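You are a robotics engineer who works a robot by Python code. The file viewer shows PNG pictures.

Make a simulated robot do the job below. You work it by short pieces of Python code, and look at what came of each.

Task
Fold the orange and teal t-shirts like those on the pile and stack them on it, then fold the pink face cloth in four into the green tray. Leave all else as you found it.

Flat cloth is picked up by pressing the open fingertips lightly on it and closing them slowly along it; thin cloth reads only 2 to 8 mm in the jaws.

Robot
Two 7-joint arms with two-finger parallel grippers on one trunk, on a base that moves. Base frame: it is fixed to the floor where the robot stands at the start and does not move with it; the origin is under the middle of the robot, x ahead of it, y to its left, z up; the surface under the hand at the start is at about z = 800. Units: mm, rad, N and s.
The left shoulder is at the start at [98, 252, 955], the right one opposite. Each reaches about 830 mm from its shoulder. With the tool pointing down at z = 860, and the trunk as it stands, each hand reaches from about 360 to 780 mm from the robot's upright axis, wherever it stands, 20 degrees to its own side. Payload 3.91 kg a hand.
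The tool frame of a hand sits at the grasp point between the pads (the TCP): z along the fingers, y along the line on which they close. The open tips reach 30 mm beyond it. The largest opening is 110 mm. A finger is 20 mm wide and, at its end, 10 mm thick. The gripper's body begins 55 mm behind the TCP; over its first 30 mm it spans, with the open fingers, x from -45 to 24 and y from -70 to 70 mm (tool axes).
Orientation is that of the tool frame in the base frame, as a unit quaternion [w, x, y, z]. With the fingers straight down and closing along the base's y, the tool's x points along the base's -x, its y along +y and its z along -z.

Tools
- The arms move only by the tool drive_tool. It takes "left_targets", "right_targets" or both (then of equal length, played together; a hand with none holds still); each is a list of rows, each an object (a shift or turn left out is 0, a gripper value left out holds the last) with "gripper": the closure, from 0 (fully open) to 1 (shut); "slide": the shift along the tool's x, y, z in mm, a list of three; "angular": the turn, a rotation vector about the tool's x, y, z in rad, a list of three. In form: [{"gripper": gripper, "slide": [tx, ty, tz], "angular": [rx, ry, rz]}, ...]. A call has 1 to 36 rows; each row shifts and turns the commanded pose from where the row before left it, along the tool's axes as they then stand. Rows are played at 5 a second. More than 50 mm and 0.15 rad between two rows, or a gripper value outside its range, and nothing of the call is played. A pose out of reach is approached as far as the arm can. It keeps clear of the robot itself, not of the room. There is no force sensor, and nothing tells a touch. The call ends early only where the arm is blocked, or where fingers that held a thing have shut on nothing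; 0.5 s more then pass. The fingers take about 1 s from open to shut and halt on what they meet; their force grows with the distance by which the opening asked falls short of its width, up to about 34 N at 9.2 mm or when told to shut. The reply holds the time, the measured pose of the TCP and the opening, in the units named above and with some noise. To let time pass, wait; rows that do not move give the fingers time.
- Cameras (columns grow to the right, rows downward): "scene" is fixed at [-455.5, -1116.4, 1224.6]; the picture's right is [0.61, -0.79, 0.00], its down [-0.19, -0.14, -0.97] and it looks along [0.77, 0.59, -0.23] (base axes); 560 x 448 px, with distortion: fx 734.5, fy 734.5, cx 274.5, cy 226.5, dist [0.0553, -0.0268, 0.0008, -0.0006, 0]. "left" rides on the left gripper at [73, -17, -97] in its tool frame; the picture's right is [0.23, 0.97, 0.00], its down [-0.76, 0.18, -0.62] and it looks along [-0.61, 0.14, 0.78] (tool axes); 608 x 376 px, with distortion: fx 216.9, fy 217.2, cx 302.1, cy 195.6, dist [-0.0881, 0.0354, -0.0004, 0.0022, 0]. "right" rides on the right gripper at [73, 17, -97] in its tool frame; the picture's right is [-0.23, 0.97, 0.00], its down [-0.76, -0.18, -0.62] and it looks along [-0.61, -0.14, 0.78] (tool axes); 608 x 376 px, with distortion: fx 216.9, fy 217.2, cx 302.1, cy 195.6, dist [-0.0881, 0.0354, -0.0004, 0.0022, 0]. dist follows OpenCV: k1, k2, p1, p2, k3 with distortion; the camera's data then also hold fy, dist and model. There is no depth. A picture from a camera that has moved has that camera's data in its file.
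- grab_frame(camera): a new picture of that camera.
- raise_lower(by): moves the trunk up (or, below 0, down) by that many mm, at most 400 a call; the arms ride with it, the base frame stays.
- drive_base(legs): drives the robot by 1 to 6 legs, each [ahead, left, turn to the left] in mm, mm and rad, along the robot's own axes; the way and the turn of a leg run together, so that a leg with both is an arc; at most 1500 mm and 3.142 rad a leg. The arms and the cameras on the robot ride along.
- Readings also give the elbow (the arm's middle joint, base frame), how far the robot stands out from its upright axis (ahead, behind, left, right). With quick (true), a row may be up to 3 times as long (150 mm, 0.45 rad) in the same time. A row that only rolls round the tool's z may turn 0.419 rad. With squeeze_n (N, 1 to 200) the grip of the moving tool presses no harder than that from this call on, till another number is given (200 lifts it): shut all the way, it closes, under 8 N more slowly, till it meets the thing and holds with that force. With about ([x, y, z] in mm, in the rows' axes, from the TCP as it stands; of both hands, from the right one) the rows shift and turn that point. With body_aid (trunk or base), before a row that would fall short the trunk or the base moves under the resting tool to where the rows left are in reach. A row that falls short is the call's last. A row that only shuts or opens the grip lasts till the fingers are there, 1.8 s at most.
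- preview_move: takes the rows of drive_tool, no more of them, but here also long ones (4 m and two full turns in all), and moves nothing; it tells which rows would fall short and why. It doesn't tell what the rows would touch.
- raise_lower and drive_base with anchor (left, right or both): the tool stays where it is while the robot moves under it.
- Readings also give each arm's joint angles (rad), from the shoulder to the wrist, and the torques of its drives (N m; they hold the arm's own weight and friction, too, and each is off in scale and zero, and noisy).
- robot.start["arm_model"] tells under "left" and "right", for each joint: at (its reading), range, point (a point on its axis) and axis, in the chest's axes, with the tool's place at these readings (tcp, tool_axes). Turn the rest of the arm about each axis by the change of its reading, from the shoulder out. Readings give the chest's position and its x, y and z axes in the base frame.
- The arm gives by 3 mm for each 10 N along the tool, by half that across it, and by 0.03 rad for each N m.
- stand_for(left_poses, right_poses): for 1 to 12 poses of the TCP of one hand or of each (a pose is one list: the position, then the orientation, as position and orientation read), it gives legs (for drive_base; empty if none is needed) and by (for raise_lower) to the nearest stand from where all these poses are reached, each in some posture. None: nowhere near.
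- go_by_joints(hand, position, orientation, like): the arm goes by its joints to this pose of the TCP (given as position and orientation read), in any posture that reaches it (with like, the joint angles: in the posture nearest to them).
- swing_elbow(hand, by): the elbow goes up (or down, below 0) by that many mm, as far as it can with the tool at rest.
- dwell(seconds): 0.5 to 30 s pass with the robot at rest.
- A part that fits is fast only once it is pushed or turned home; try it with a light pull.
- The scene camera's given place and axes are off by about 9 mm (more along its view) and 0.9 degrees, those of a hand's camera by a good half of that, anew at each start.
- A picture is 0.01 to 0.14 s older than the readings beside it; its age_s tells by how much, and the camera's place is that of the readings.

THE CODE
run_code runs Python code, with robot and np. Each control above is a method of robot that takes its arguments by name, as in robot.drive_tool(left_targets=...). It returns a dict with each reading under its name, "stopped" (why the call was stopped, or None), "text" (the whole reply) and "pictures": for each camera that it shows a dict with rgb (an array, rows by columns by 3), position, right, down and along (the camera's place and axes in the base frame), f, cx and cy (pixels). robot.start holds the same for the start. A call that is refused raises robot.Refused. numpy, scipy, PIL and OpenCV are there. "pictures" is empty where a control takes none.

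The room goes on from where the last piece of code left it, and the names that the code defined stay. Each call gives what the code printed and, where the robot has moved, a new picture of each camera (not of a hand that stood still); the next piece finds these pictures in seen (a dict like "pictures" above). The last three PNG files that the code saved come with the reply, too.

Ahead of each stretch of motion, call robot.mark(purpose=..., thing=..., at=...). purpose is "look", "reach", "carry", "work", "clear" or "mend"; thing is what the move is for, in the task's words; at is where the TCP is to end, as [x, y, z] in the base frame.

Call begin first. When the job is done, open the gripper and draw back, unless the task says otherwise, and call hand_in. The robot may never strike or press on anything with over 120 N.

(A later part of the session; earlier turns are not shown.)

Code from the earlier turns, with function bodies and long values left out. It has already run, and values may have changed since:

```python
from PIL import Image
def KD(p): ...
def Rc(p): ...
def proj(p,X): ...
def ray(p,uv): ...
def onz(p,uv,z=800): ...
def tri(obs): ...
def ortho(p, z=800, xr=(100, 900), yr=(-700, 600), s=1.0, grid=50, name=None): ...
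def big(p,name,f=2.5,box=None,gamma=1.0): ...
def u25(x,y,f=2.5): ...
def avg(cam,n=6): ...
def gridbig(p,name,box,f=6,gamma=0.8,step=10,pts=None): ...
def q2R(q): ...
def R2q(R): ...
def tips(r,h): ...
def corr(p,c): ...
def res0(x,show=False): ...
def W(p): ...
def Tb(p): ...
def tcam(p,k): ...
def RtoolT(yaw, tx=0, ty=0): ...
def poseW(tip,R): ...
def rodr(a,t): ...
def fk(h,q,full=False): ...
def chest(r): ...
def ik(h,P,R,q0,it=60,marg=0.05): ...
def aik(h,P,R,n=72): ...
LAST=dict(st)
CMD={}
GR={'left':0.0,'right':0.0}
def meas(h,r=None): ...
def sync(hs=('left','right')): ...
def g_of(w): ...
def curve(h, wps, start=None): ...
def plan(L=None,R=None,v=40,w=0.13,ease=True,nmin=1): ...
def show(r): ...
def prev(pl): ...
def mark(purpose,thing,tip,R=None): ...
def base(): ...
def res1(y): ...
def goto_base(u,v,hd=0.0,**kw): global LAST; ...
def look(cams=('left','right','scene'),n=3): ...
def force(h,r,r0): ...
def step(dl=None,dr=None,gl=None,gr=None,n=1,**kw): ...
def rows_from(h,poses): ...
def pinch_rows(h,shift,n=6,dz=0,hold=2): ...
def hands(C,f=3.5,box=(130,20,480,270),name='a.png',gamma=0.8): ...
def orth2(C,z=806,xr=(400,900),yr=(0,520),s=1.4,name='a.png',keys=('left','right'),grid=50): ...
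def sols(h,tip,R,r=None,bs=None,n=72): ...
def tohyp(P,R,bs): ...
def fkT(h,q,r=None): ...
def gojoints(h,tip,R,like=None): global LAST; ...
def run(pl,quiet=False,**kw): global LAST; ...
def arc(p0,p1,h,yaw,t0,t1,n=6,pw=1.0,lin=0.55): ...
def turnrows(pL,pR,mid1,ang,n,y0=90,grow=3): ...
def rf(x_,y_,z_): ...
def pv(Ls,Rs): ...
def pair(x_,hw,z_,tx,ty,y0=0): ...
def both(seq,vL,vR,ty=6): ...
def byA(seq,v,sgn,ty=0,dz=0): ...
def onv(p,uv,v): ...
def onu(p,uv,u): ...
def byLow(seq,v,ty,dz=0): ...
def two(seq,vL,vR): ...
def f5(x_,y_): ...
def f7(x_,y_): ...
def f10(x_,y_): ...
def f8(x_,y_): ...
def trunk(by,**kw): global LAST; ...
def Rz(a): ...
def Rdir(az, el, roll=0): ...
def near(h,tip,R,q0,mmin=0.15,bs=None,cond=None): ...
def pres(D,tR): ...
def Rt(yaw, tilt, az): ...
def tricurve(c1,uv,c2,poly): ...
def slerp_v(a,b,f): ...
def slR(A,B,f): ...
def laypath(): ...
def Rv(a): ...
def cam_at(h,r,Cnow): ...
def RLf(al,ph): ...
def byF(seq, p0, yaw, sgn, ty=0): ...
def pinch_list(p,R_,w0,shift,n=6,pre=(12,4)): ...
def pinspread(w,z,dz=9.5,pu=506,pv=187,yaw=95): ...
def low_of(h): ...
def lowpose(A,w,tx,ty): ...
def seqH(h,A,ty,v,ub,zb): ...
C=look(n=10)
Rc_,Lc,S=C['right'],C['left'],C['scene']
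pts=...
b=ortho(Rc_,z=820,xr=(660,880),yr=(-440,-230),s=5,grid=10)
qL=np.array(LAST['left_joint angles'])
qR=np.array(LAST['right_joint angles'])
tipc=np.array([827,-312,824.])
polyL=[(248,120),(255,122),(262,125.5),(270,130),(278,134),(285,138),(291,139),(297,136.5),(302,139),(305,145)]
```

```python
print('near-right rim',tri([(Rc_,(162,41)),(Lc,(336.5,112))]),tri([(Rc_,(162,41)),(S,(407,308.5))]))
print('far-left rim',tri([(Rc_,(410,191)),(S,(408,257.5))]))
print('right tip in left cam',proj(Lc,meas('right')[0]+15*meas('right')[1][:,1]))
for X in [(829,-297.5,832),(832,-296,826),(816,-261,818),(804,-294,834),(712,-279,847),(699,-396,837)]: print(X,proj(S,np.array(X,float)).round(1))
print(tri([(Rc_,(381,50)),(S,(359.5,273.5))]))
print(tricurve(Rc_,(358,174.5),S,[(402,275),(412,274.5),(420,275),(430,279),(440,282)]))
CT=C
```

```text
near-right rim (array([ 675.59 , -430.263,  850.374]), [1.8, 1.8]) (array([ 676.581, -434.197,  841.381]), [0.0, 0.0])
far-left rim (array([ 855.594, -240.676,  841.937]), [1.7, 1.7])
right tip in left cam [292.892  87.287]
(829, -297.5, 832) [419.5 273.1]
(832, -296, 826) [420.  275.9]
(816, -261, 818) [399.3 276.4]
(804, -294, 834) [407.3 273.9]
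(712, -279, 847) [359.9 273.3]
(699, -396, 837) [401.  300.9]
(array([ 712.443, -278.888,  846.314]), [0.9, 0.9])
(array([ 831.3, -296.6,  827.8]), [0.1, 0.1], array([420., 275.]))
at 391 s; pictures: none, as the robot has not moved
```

```python
RC=RtoolT(38,50)
L=[((640,60,1000),None,None),((585,150,1010),Rdir(-68,25),g_of(60))]
Rr=[((790,-318,895),slR(CMD['right'][1],RC,0.5),None),((824,-280,858),RC,g_of(24))]
pl=plan(L=L,R=Rr,v=30,w=0.11)
p_=prev(pl);print(len(pl['left']))
if 'every row' in p_['text']:
    mark('mend','pink face cloth',(824,-280,858),RC)
    r=run(pl)
    C=look(n=8)
    big(C['right'],'a.png',f=2.6,gamma=0.7)
    gridbig(C['scene'],'b.png',(320,200,500,340),f=7,gamma=0.7)
```

```text
preview: every row is in reach
12
t=394.0 stopped=None
 left: tip [ 584.4  149.9 1010.4] err [-0.6 -0.1  0.4] ang 0.006 w 60.5 q [ 1.27  1.45 -0.84  1.97 -0.71  0.8  -1.11] tq [10.   8.5  8.2 -1.1  0.4 -0.2 -0. ]
 right: tip [ 823.8 -279.7  857.5] err [-0.2  0.3 -0.5] ang 0.005 w 23.0 q [ 1.97 -0.05 -1.99  0.77  0.95 -1.44  0.34] tq [21.1  0.1  3.4 -2.5 -0.6 -0.3  0.1]
at 394 s; pictures: scene, right, left, a.png, b.png
```

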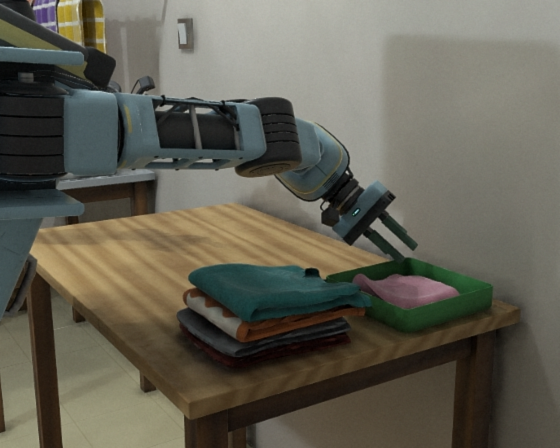

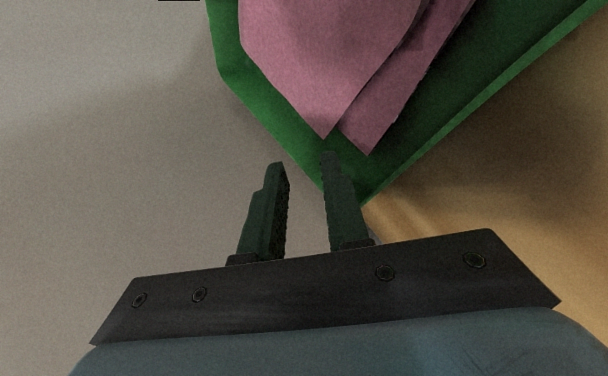

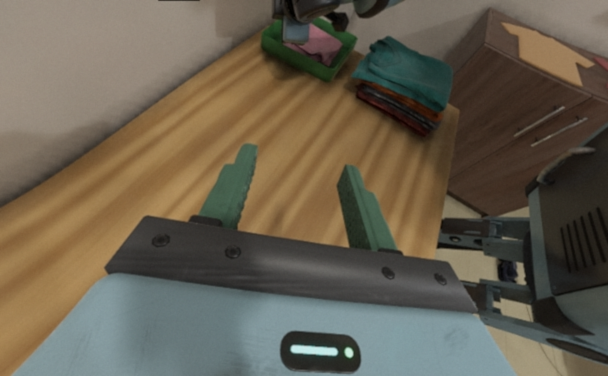

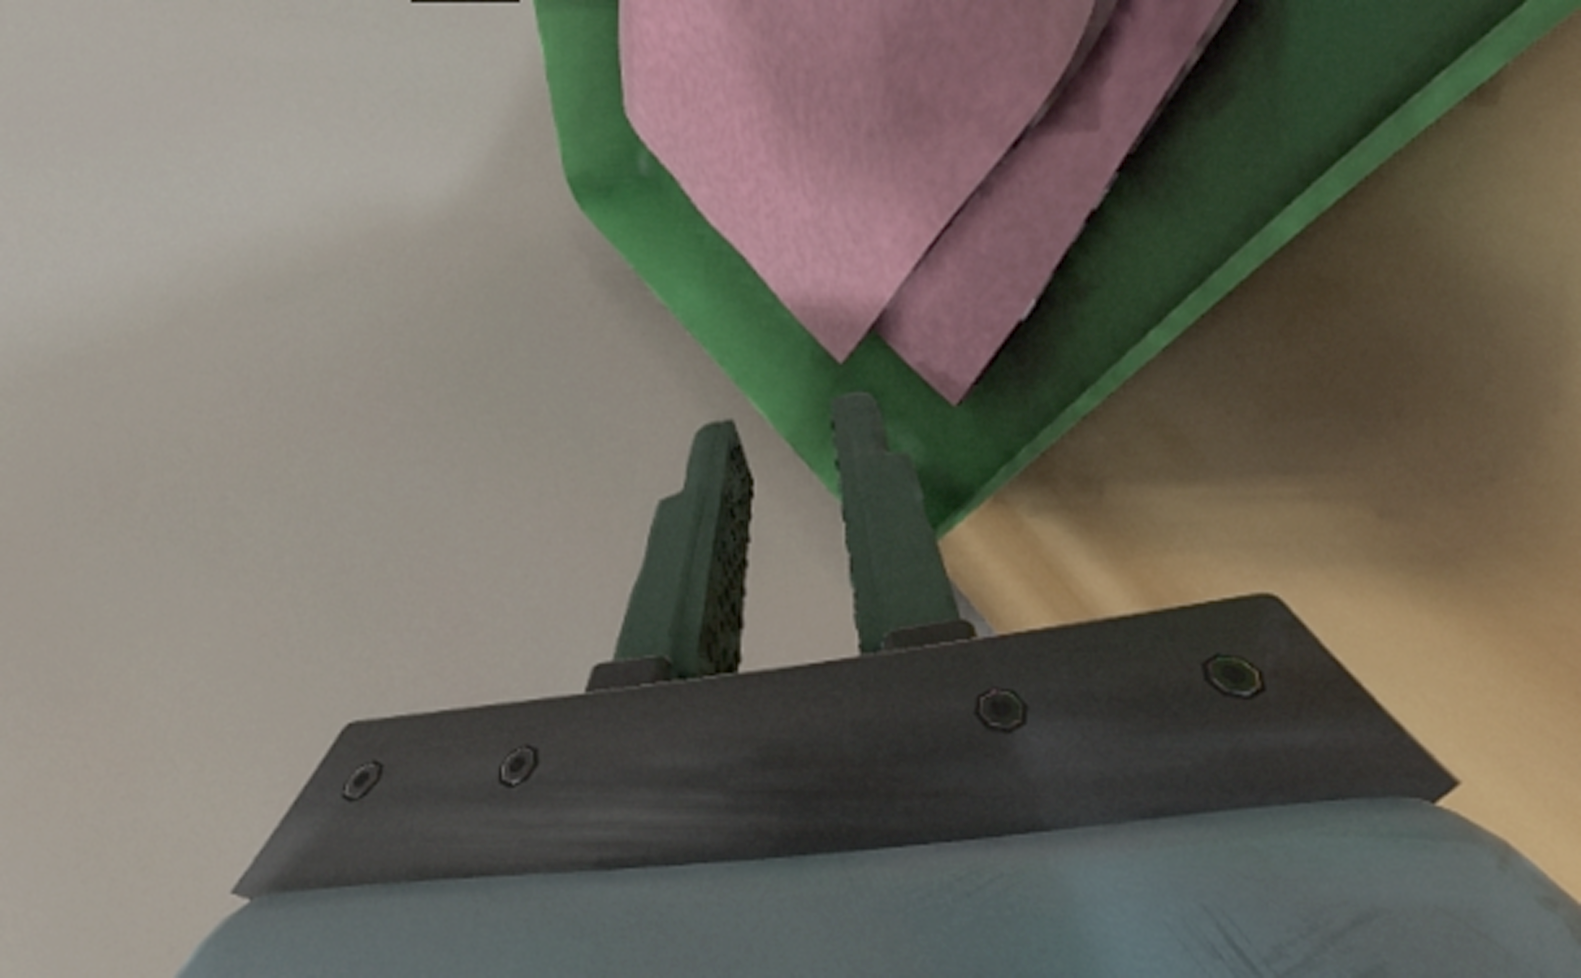

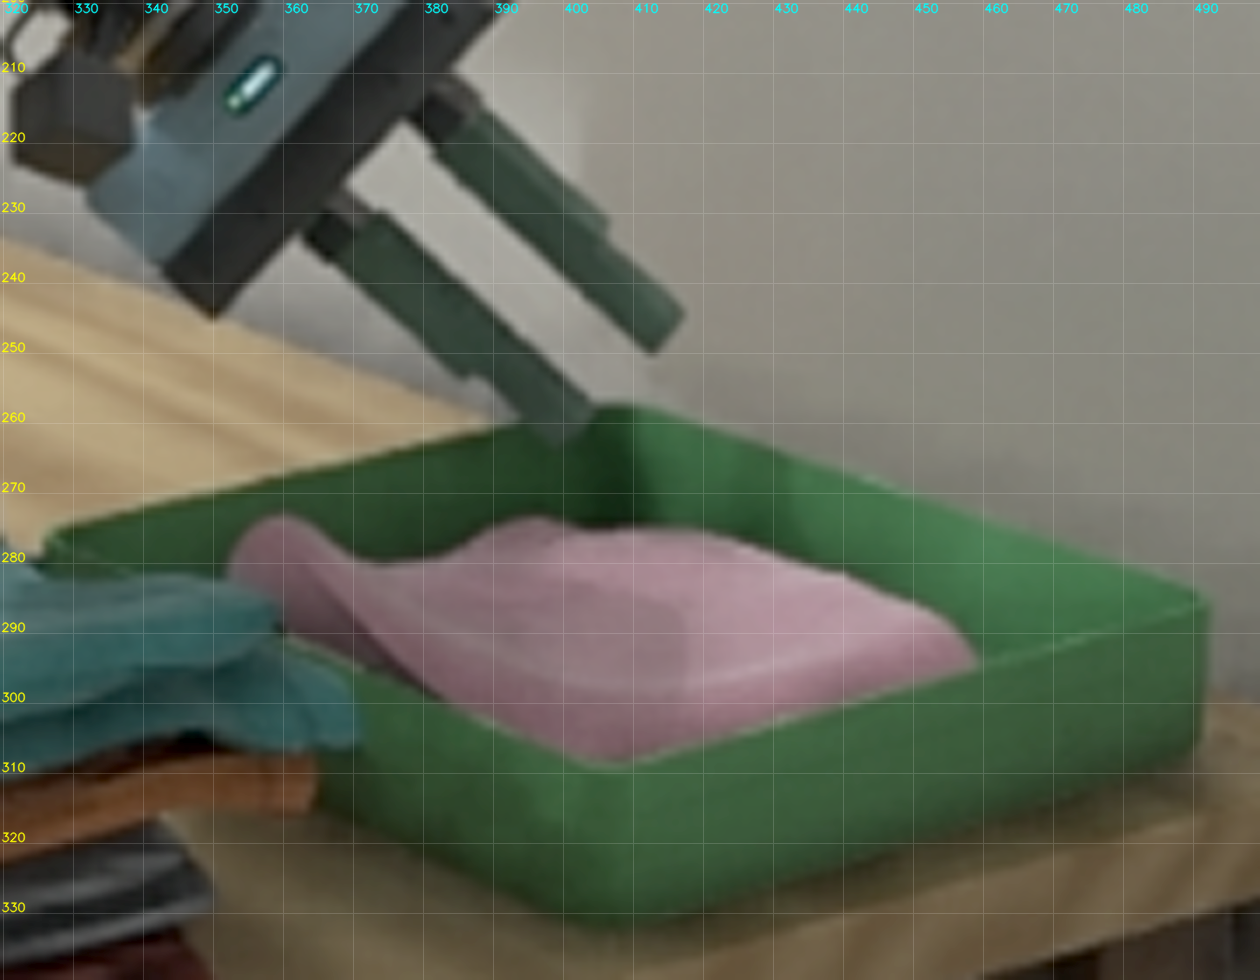

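```python
Rn=C['right']
print('top C',tri([(CT['right'],(358,174.5)),(Rn,(323.3,139.3))]))
print('2nd C',tri([(CT['right'],(387.7,151.5)),(Rn,(367.8,155.3))]))
ptop=[(323.3,139.3),(337,123),(355,98),(375,73),(397,49),(412,24),(422,0)]
for uv in [(359.5,165),(361,155),(362.5,143),(364,130),(368,100)]: print('top edge',uv,tricurve(CT['right'],uv,Rn,ptop))
for uv in [(362,158),(370,156.5),(380,153.5)]: print('2nd far',uv,tricurve(CT['right'],uv,Rn,[(330,122),(337,128),(352,141),(367.8,155.3)]))
for uv in [(386.5,140),(385,125),(383,100),(381,75)]: print('2nd trailing',uv,tricurve(CT['right'],uv,Rn,[(367.8,155.3),(394,120),(420,83),(447,42),(476,0)]))
for uv in [(348,176),(315,180),(295,182)]: print('top far',uv,tricurve(CT['right'],uv,Rn,[(323.3,139.3),(295,108),(268,77),(242,46)]))
print('rim',tri([(CT['right'],(410,191)),(Rn,(361,207))]))
gridbig(Rn,'a.png',(280,0,490,215),f=5.5,gamma=0.6)
```

```text
top C (array([ 836.884, -294.887,  818.395]), [0.9, 0.9])
2nd C (array([ 815.651, -259.727,  815.899]), [0.9, 0.9])
top edge (359.5, 165) (array([ 824.4, -292.6,  820. ]), [0.0, 0.0], array([328.4, 133.2]))
top edge (361, 155) (array([ 812.2, -290.5,  819.9]), [0.0, 0.0], array([336. , 124.2]))
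top edge (362.5, 143) (array([ 798.1, -288.5,  820.4]), [0.0, 0.0], array([345.1, 111.8]))
top edge (364, 130) (array([ 783.9, -286.7,  820.8]), [0.1, 0.1], array([356. ,  96.8]))
top edge (368, 100) (array([ 755.3, -281.7,  819.4]), [0.0, 0.0], array([391.5,  55. ]))
2nd far (362, 158) (array([ 818.8, -288.2,  815.3]), [0.0, 0.0], array([339.2, 130. ]))
2nd far (370, 156.5) (array([ 820.8, -278. ,  812. ]), [0.0, 0.0], array([350.5, 139.7]))
2nd far (380, 153.5) (array([ 819.6, -266.3,  811.7]), [0.0, 0.0], array([362.3, 150.3]))
2nd trailing (386.5, 140) (array([ 802.4, -260.8,  815.6]), [0.0, 0.0], array([376.3, 143.8]))
2nd trailing (385, 125) (array([ 786. , -262.2,  813.3]), [0.1, 0.1], array([391.4, 123.5]))
2nd trailing (383, 100) (array([ 760.3, -264.4,  812.2]), [0.0, 0.0], array([419.4,  83.9]))
2nd trailing (381, 75) (array([ 737. , -266.9,  812.5]), [0.0, 0.0], array([455.7,  29.4]))
top far (348, 176) (array([ 839.1, -305.6,  815.6]), [0.0, 0.0], array([316.2, 131.5]))
top far (315, 180) (array([ 833.4, -344.9,  819.3]), [0.1, 0.1], array([284.9,  96.4]))
top far (295, 182) (array([ 829. , -367.9,  821.9]), [0.0, 0.0], array([266.7,  75.4]))
rim (array([ 875.586, -231.232,  813.281]), [6.3, 6.3])
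at 394 s; pictures: a.png
```

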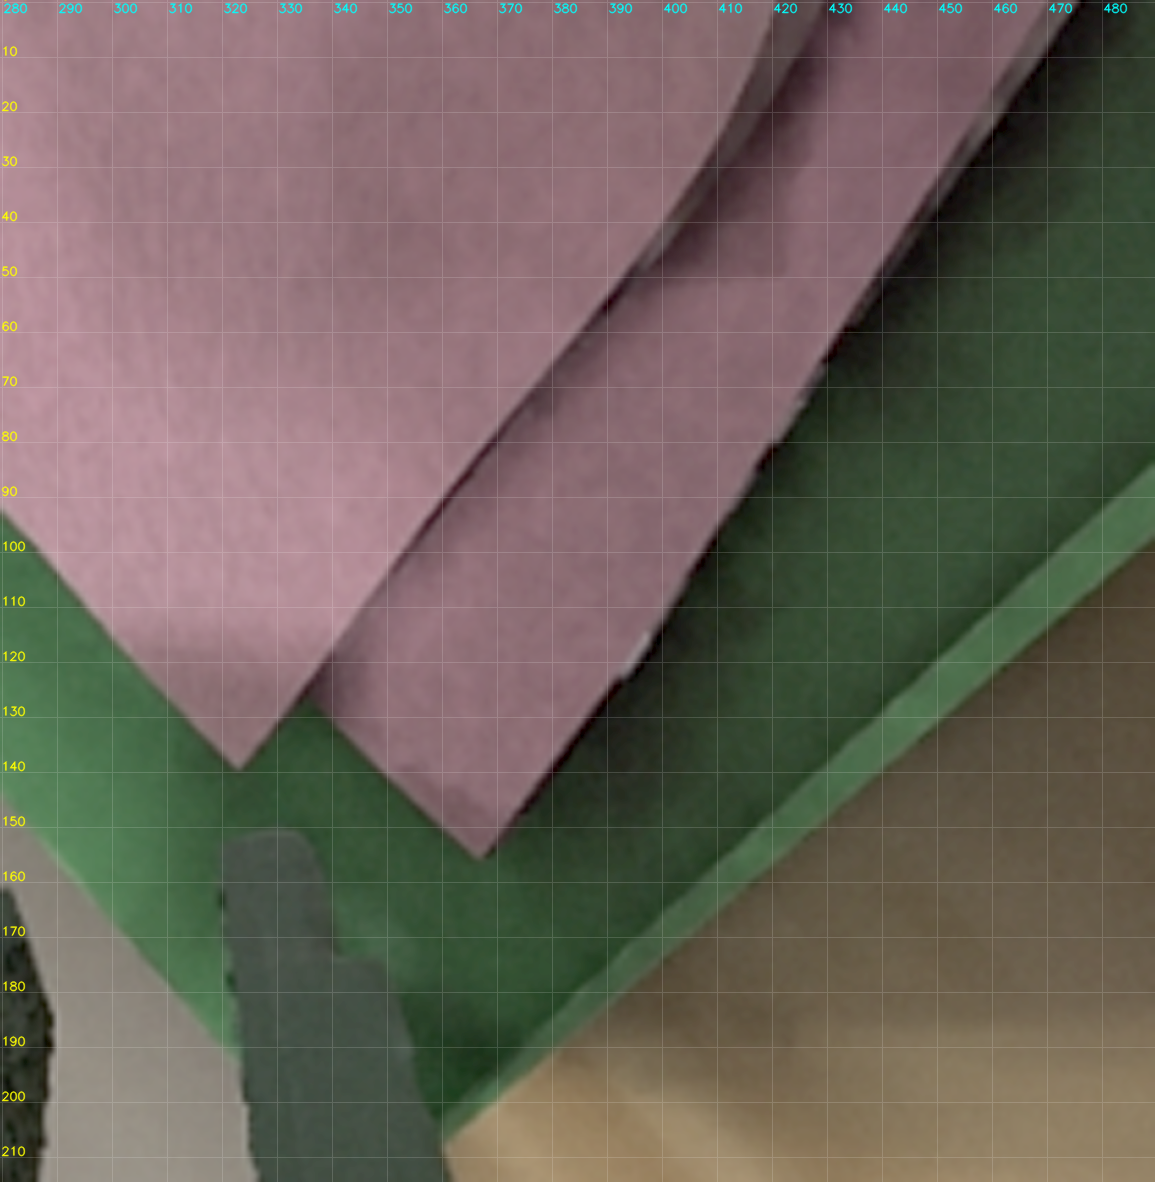

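```python
RP2=RtoolT(-2,0,-5)
pP=np.array([797,-337,815.5])
Rr=[((812,-310,866),slR(CMD['right'][1],RP2,0.55),None),(pP+[0,0,24],RP2,g_of(39)),(pP+[0,0,8],RP2,None),(pP+[0,0,2],RP2,None)]
pl=plan(R=Rr,v=[25,20,9,4],w=0.12)
p_=prev(pl);print(len(pl['right']),near('right',pP,RP2,qR,mmin=0.02))
if 'every row' in p_['text']:
    mark('mend','pink face cloth',pP,RP2)
    r=run(pl)
    C=look(n=6)
    big(C['right'],'a.png',f=2.6,gamma=0.7)
    gridbig(C['scene'],'b.png',(320,220,500,340),f=7,gamma=0.7)
```

```text
preview: every row is in reach
14 (array([ 1.891,  0.262, -1.59 ,  0.691,  1.482, -1.342,  0.474]), np.float64(0.6555918441173567))
t=396.9 stopped=None
 left: tip [ 584.5  150.1 1010.3] err [-0.5  0.1  0.3] ang 0.006 w 60.5 q [ 1.27  1.45 -0.84  1.97 -0.71  0.8  -1.11] tq [10.   8.6  8.  -0.9  0.5 -0.3  0. ]
 right: tip [ 797. -336.  819.] err [0.  1.  1.5] ang 0.003 w 38.9 q [ 1.88  0.27 -1.53  0.7   1.43 -1.36  0.48] tq [20.4  1.2  3.8  0.7  0.2 -0.   0.2]
at 397 s; pictures: scene, right, a.png, b.png
```

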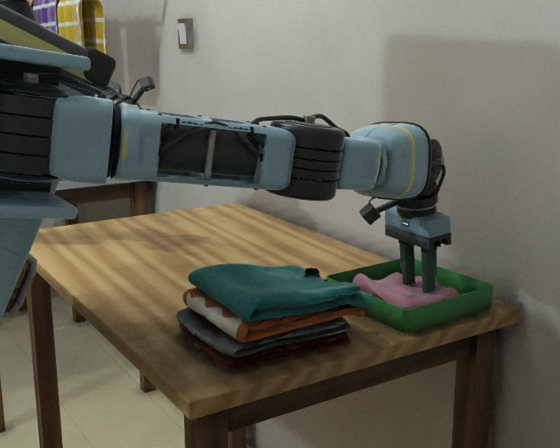

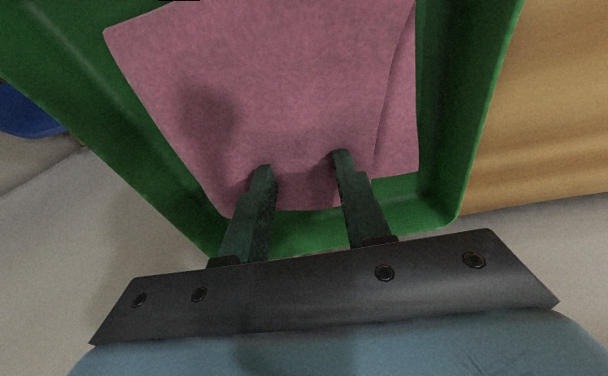

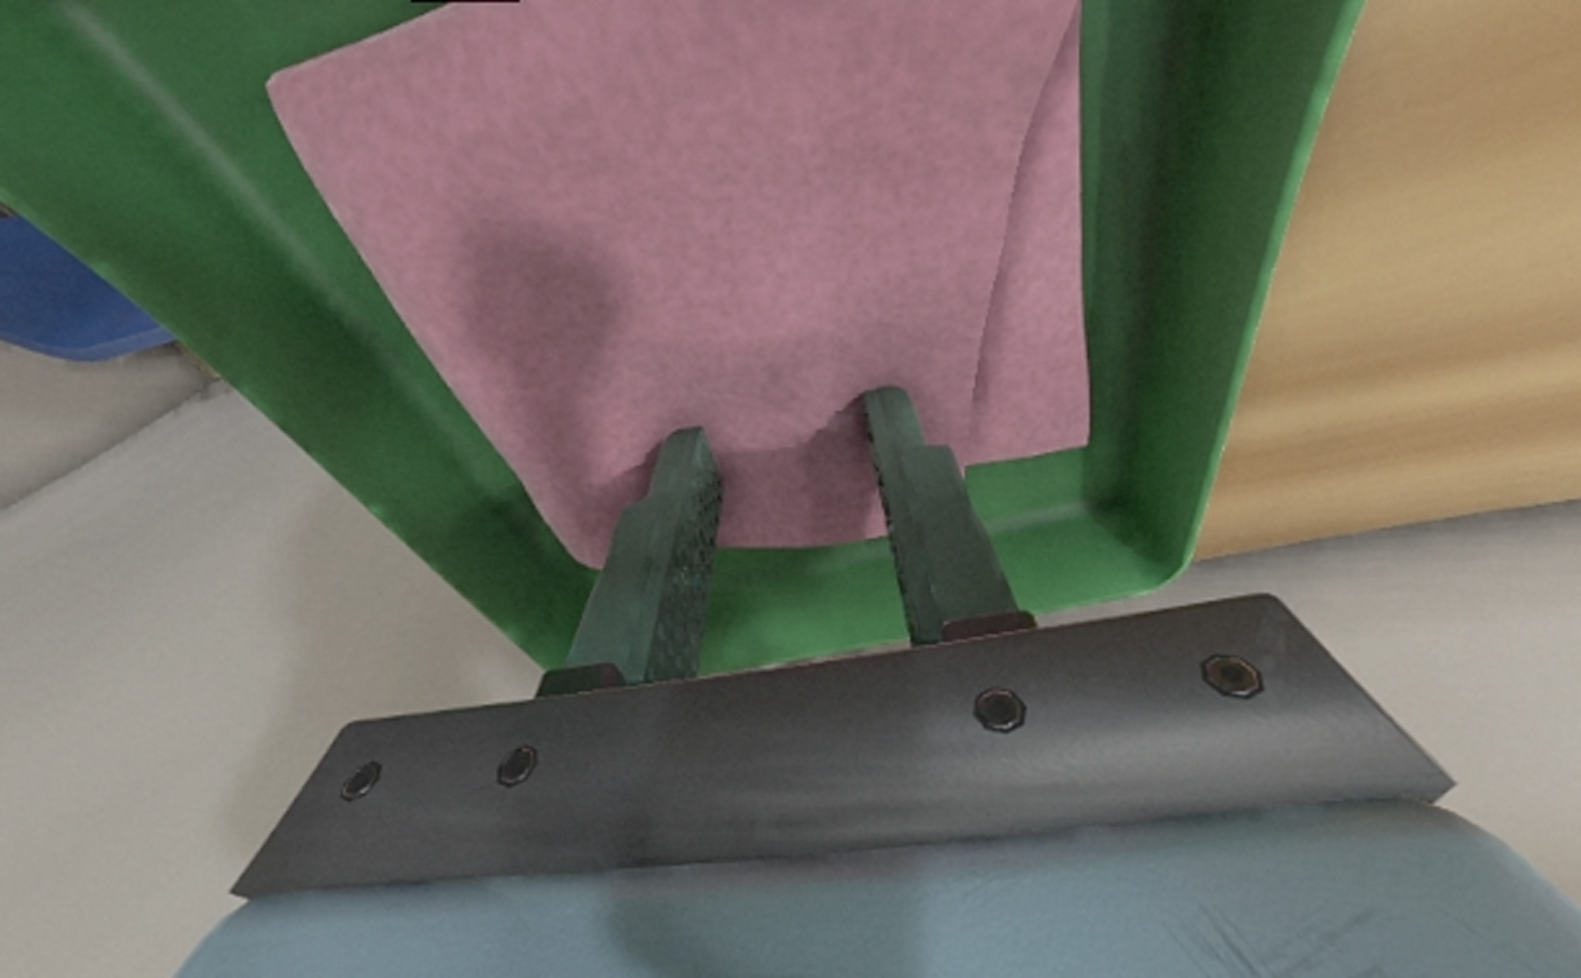

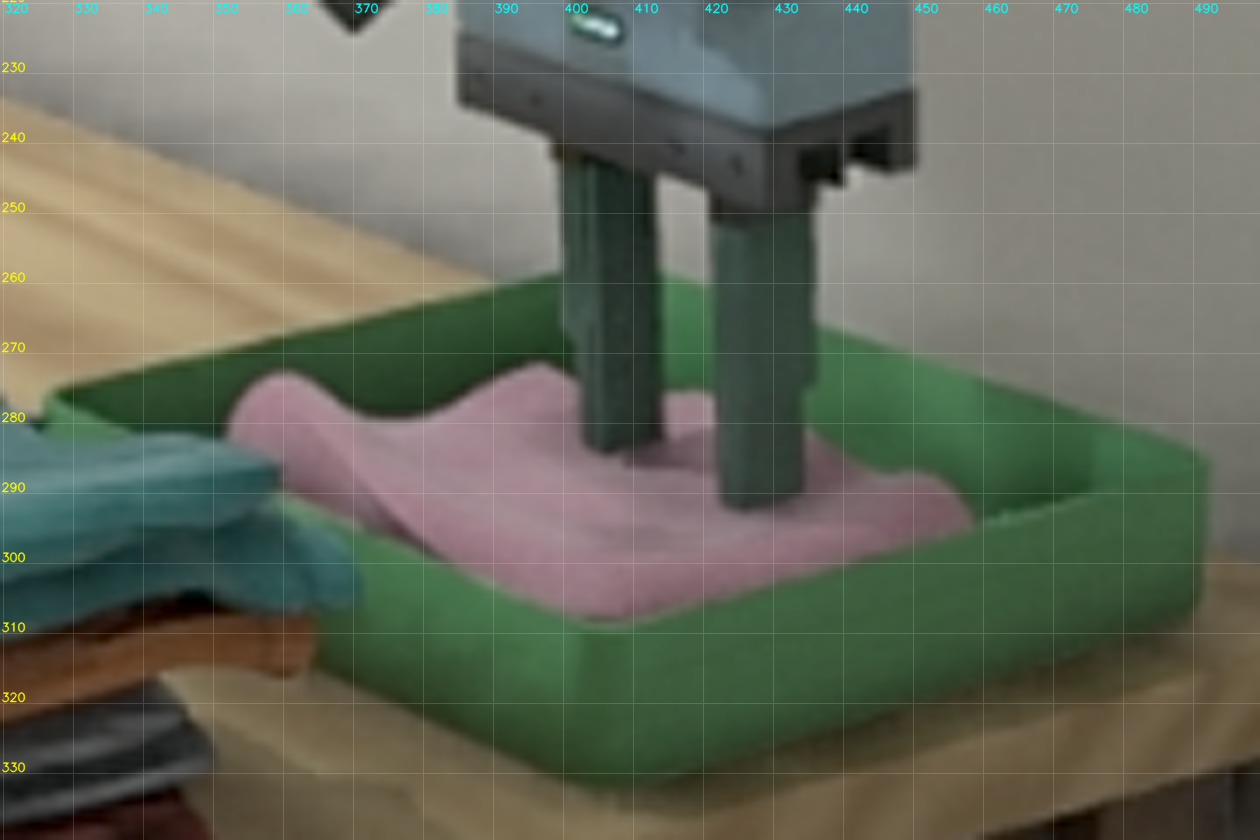

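```python
def orthoT(C,name,z=818):
    b=ortho(C['right'],z=z,xr=(670,870),yr=(-430,-235),s=4.5,grid=10)
    return (255*(b/255.)**0.7).astype(np.uint8)
C1=C;r0=LAST
p1=CMD['right'][0]+[-6,9,0]
mark('mend','pink face cloth',p1,RP2)
r=run(plan(R=[(p1,RP2,None)],v=3.5,ease=False))
C=look(n=6)
Image.fromarray(np.hstack([orthoT(C1,''),orthoT(C,'')])).save('a.png')
```

```text
t=398.0 stopped=None
 left: tip [ 584.5  149.9 1010.3] err [-0.5 -0.1  0.3] ang 0.005 w 60.5 q [ 1.27  1.45 -0.84  1.97 -0.71  0.8  -1.11] tq [10.4  9.1  8.1 -0.8  0.5 -0.3  0. ]
 right: tip [ 791.  -328.2  818.4] err [ 0.  -0.2  0.9] ang 0.003 w 38.9 q [ 1.89  0.28 -1.58  0.76  1.46 -1.35  0.53] tq [19.6  1.1  4.1  0.7  0.2 -0.1  0.2]
at 398 s; pictures: scene, right, a.png
```

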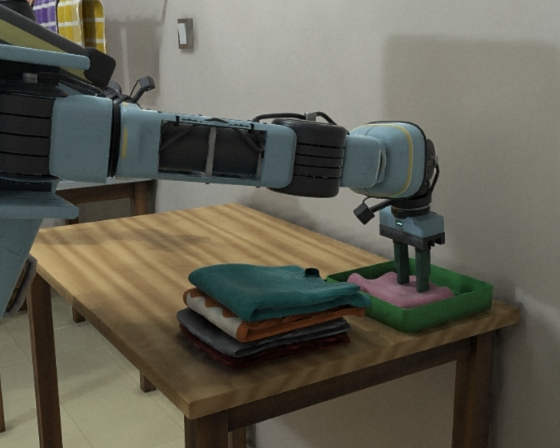

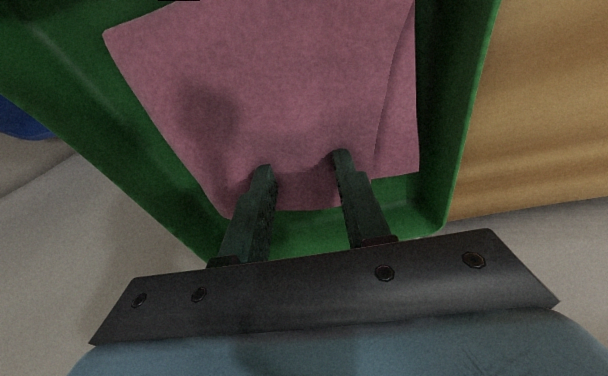

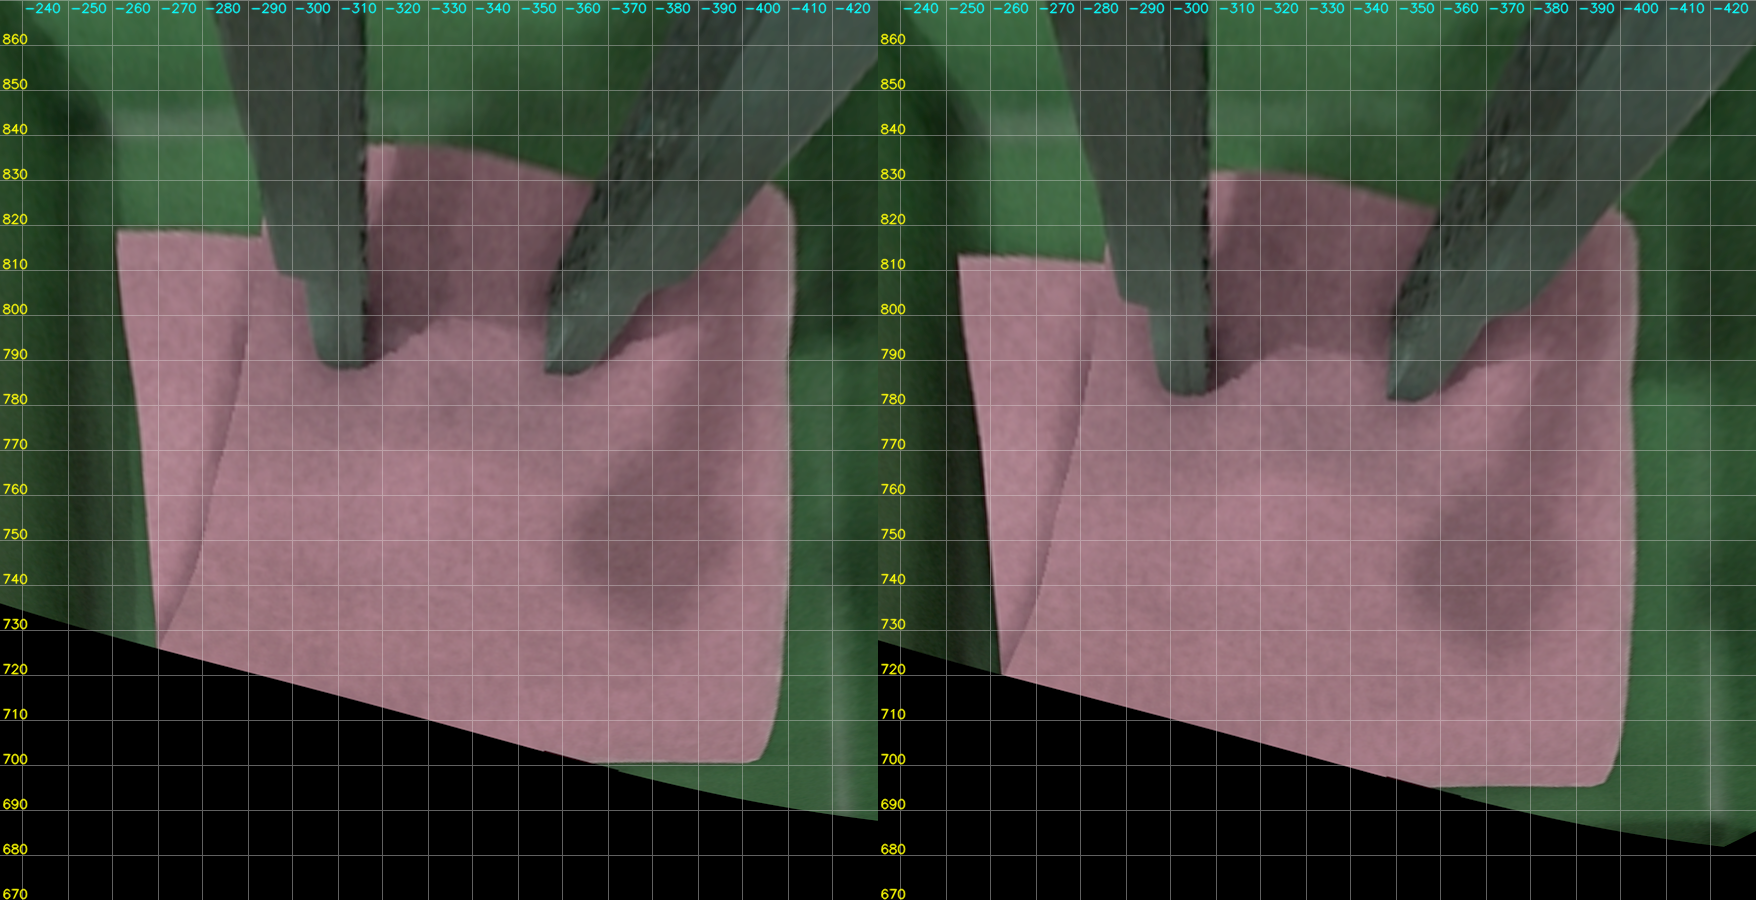

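```python
p1=CMD['right'][0].copy();y_=RP2[:,1]
n=6;rows=[(p1+[0,0,-1.2],RP2,None)]
for i in range(n):
    f=(i+1)/n;w=39-(39-7)*f
    rows.append((p1+[5*f,0,-1.2]-y_*((39-w)/2+7*f),RP2,g_of(w)))
rows+=[(rows[-1][0],RP2,g_of(4))]
mark('mend','pink face cloth',rows[-1][0],RP2)
r=run({'right':rows})
C=look(n=6)
Image.fromarray(np.hstack([orthoT(C1,''),orthoT(C,'')])).save('a.png')
gridbig(C['scene'],'b.png',(320,220,500,340),f=7,gamma=0.7)
```

```text
STOPPED clock: 400.3
left_position: [599.3, -37.1, 1022.8]
left_orientation: [0.377, 0.603, -0.588, 0.386]
left_gripper_width: 60.5
left_joint angles: [1.272, 1.454, -0.836, 1.974, -0.712, 0.799, -1.107]
left_joint torques: [10.36, 9.02, 8.08, -0.92, 0.46, -0.32, 0.03]
left_elbow: [369.1, 346.0, 1103.8]
right_position: [618.8, -604.6, 847.9]
right_orientation: [0.045, 0.193, 0.98, -0.005]
right_gripper_width: 6.5
right_joint angles: [1.887, 0.311, -1.564, 0.745, 1.463, -1.349, 0.475]
right_joint torques: [19.87, 0.86, 4.17, 0.11, 0.07, -0.12, 0.09]
right_elbow: [297.0, -594.1, 1082.1]
right joints allow a turn about the tool's z of: [2.443, -3.491]
trunk travel left (down, up): [-396.0, 118.0]
robot x, y, heading: [48.4, -155.3, -0.362]
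stands out: [730.0, 290.0, 650.0, 390.0]
chest position: [93.8, -169.5, 1141.9]
chest axes: [[0.8327, -0.3141, -0.456], [0.3529, 0.9357, -0.0001], [0.4267, -0.1609, 0.89]]
stopped in row 7 (right hand): the held thing left the tool; the commanded pose is now the measured one
t=400.3 stopped=stopped in row 7 (right hand): the held thing left the tool; the commanded pose is now the measured one
 left: tip [ 584.5  150.  1010.3] err [-0.5  0.   0.3] ang 0.005 w 60.5 q [ 1.27  1.45 -0.84  1.97 -0.71  0.8  -1.11] tq [10.4  9.   8.1 -0.9  0.5 -0.3  0. ]
 right: tip [ 794.2 -349.2  818. ] err [-1.   1.8  1.7] ang 0.009 w 6.5 q [ 1.89  0.31 -1.56  0.74  1.46 -1.35  0.48] tq [19.9  0.9  4.2  0.1  0.1 -0.1  0.1]
at 400 s; pictures: scene, right, a.png, b.png
```

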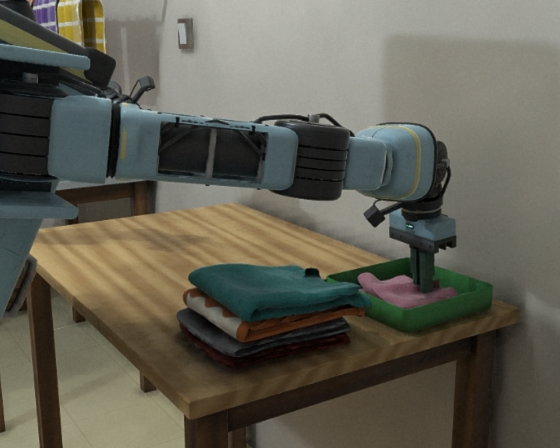

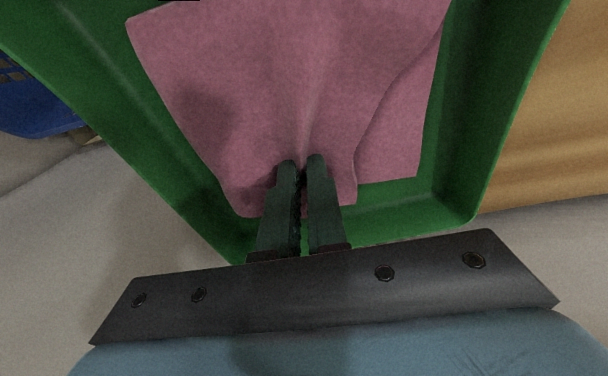

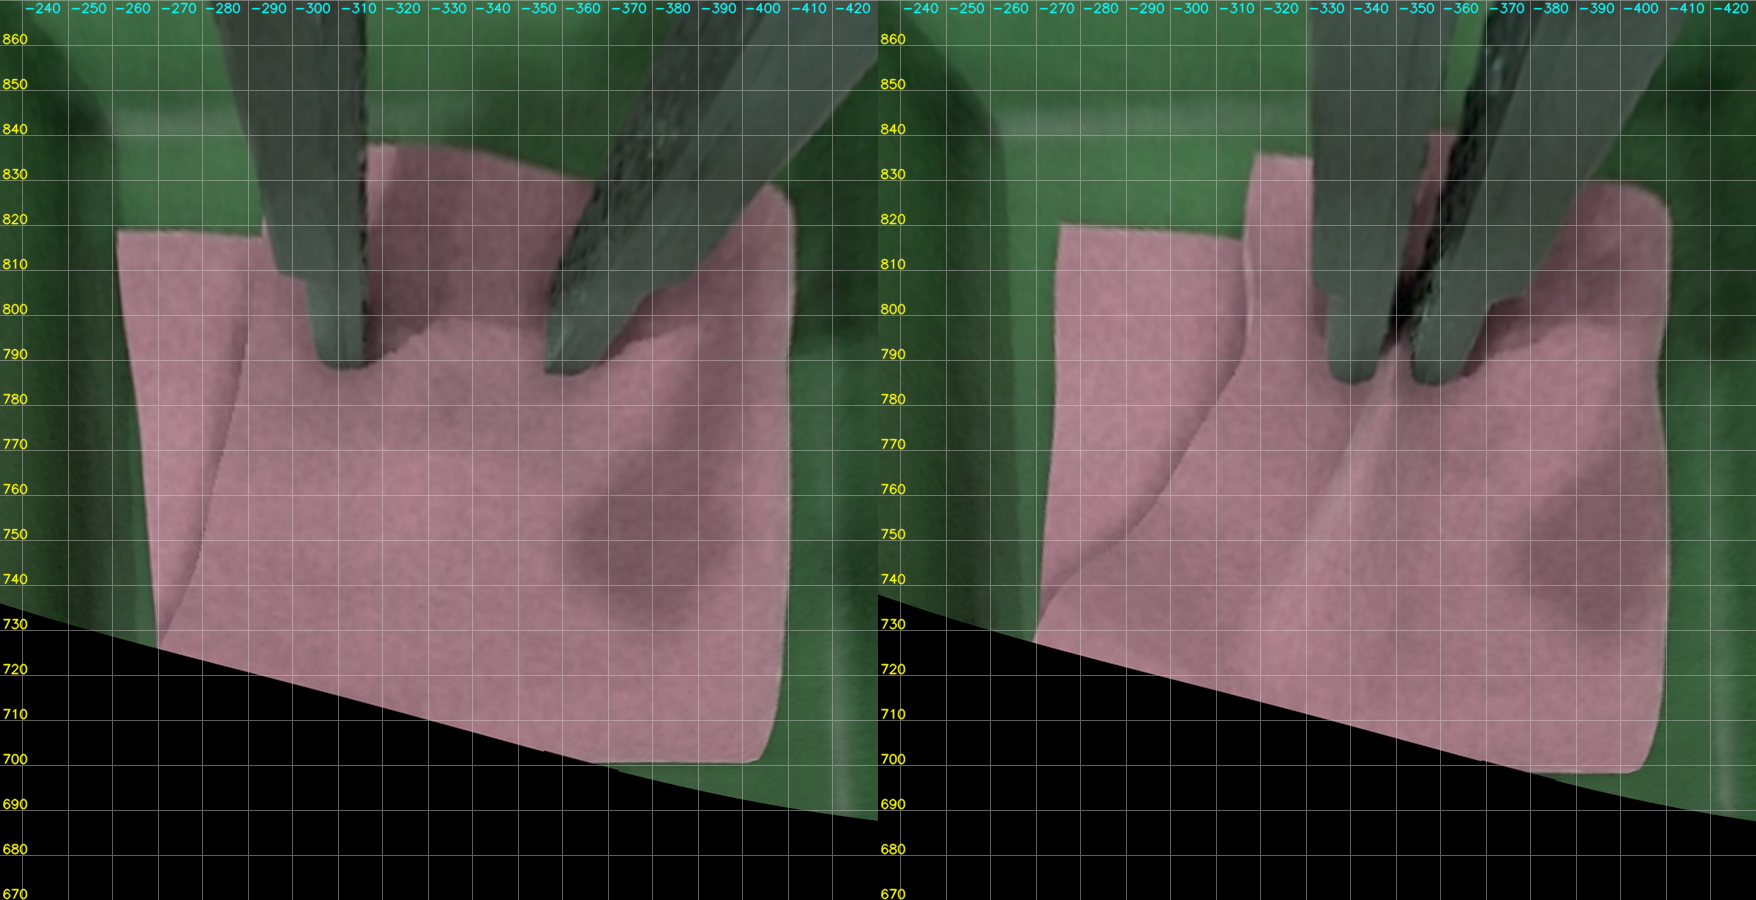

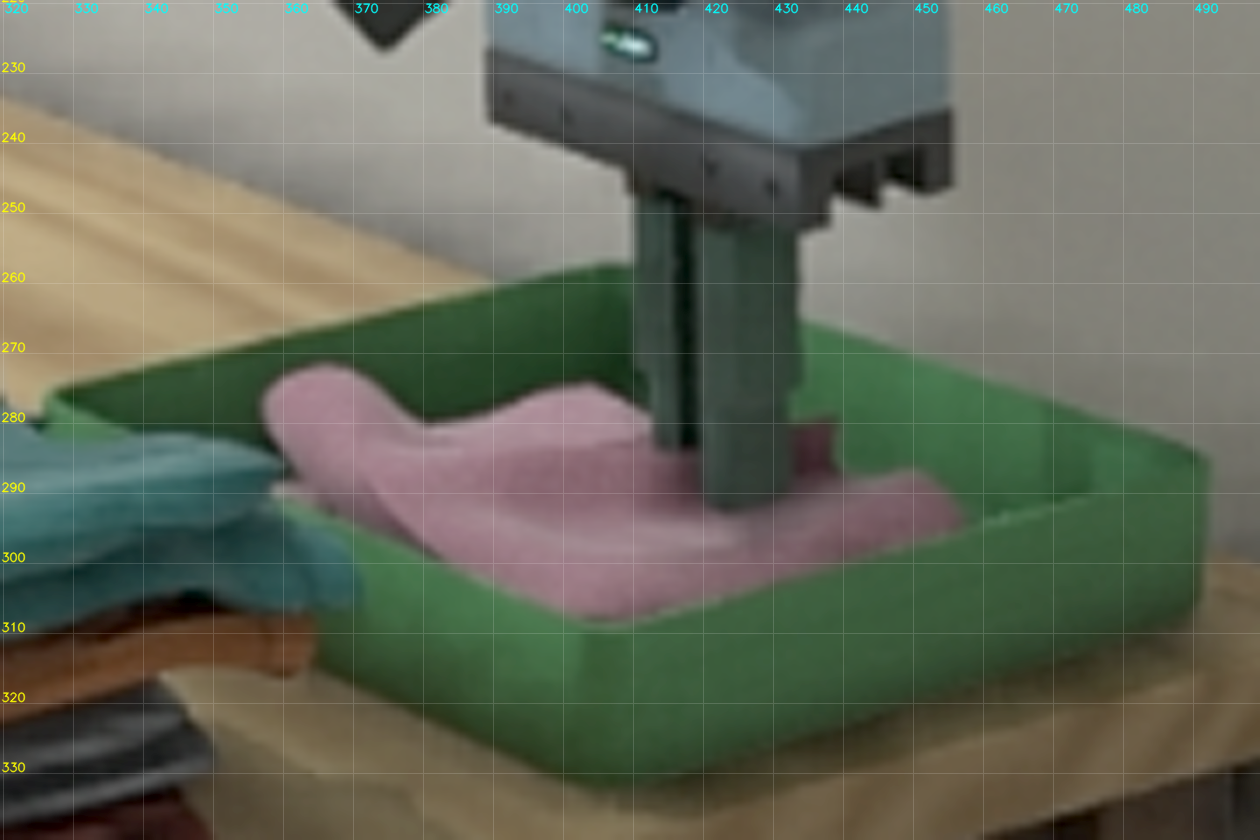

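```python
GR['right']=g_of(7)
t0,R0=CMD['right']
r=run({'right':[(t0+[0,0,-1.5],RP2,1.0),(t0+[0,0,-1.5],RP2,1.0)]},squeeze_n=14)
C=look(n=6)
gridbig(C['right'],'a.png',(220,90,400,250),f=6,gamma=0.6)
gridbig(C['scene'],'b.png',(380,250,470,310),f=12,gamma=0.7)
```

```text
t=400.7 stopped=None
 left: tip [ 584.4  150.  1010.4] err [-0.6  0.   0.4] ang 0.005 w 60.5 q [ 1.27  1.45 -0.84  1.97 -0.71  0.8  -1.11] tq [10.3  8.8  8.  -0.8  0.4 -0.3  0. ]
 right: tip [ 794.4 -349.3  817.2] err [ 0.2 -0.1  0.7] ang 0.004 w 4.3 q [ 1.88  0.3  -1.57  0.73  1.46 -1.35  0.47] tq [19.1  0.2  3.9  0.5  0.1 -0.   0.1]
at 401 s; pictures: scene, a.png, b.png
```

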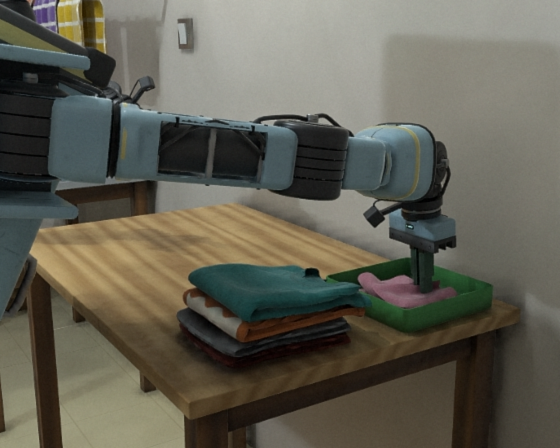

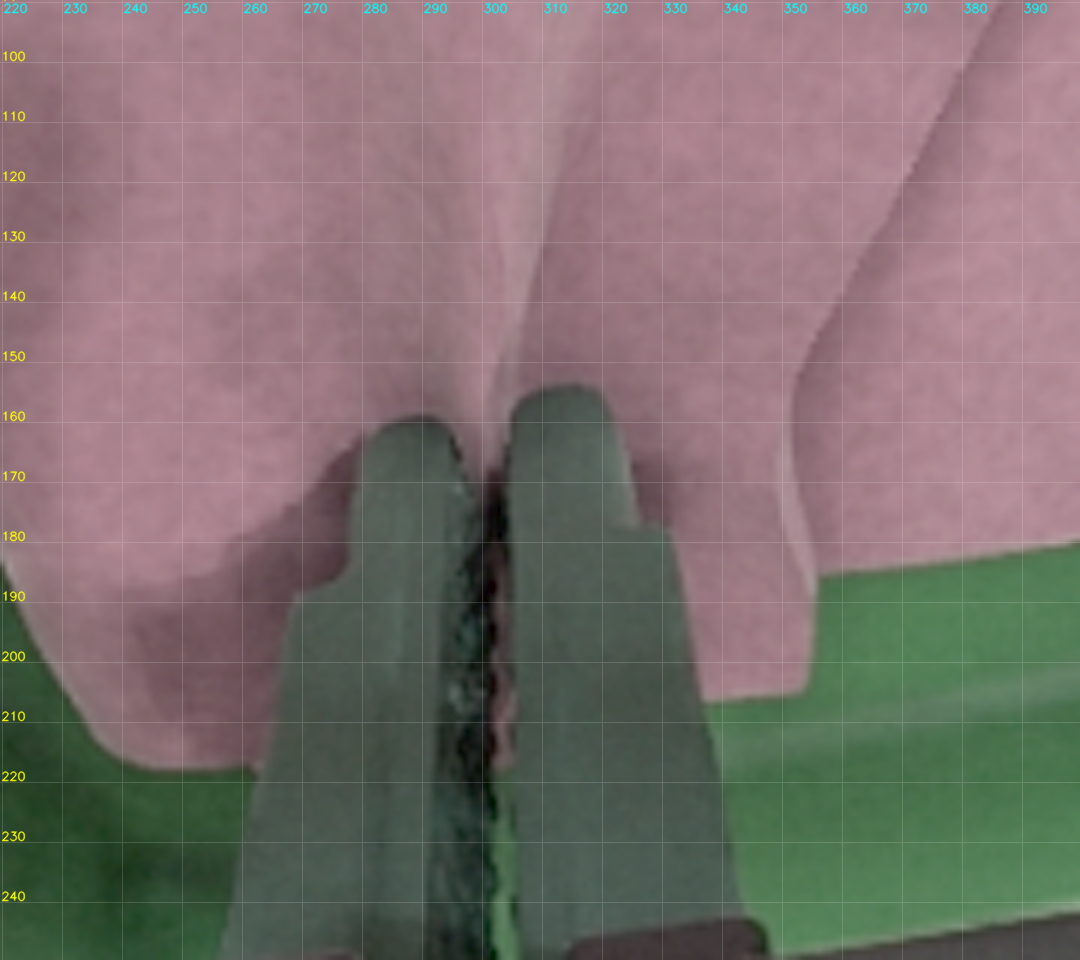

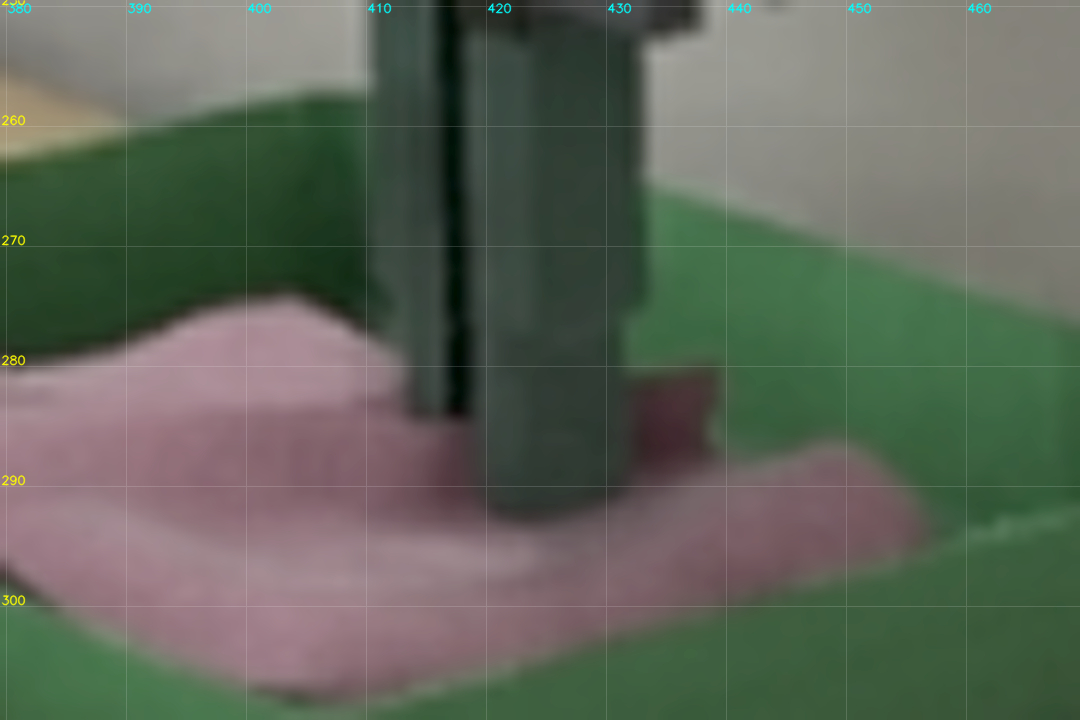

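```python
t0=CMD['right'][0].copy()
RP3=RtoolT(4,0,-5)
p2=t0+[-12,20,9]
mark('mend','pink face cloth',p2,RP3)
r=run(plan(R=[(t0+[-1,1,9],RP2,None),(t0+[-6,10,12],slR(RP2,RP3,0.5),None),(p2,RP3,None)],v=5))
C2=C;C=look(n=6)
Image.fromarray(np.hstack([orthoT(C2,''),orthoT(C,'')])).save('a.png')
gridbig(C['scene'],'b.png',(320,220,500,340),f=7,gamma=0.7)
```

```text
t=402.7 stopped=None
 left: tip [ 584.6  150.  1010.3] err [-0.4 -0.   0.3] ang 0.005 w 60.5 q [ 1.27  1.45 -0.84  1.97 -0.71  0.8  -1.11] tq [10.3  8.8  8.1 -0.9  0.5 -0.3  0. ]
 right: tip [ 783.1 -329.8  824.2] err [ 0.9 -0.6 -1.3] ang 0.005 w 4.7 q [ 1.89  0.33 -1.56  0.85  1.44 -1.37  0.47] tq [20.9  0.6  5.3  0.6  0.1 -0.   0.2]
at 403 s; pictures: scene, right, a.png, b.png
```

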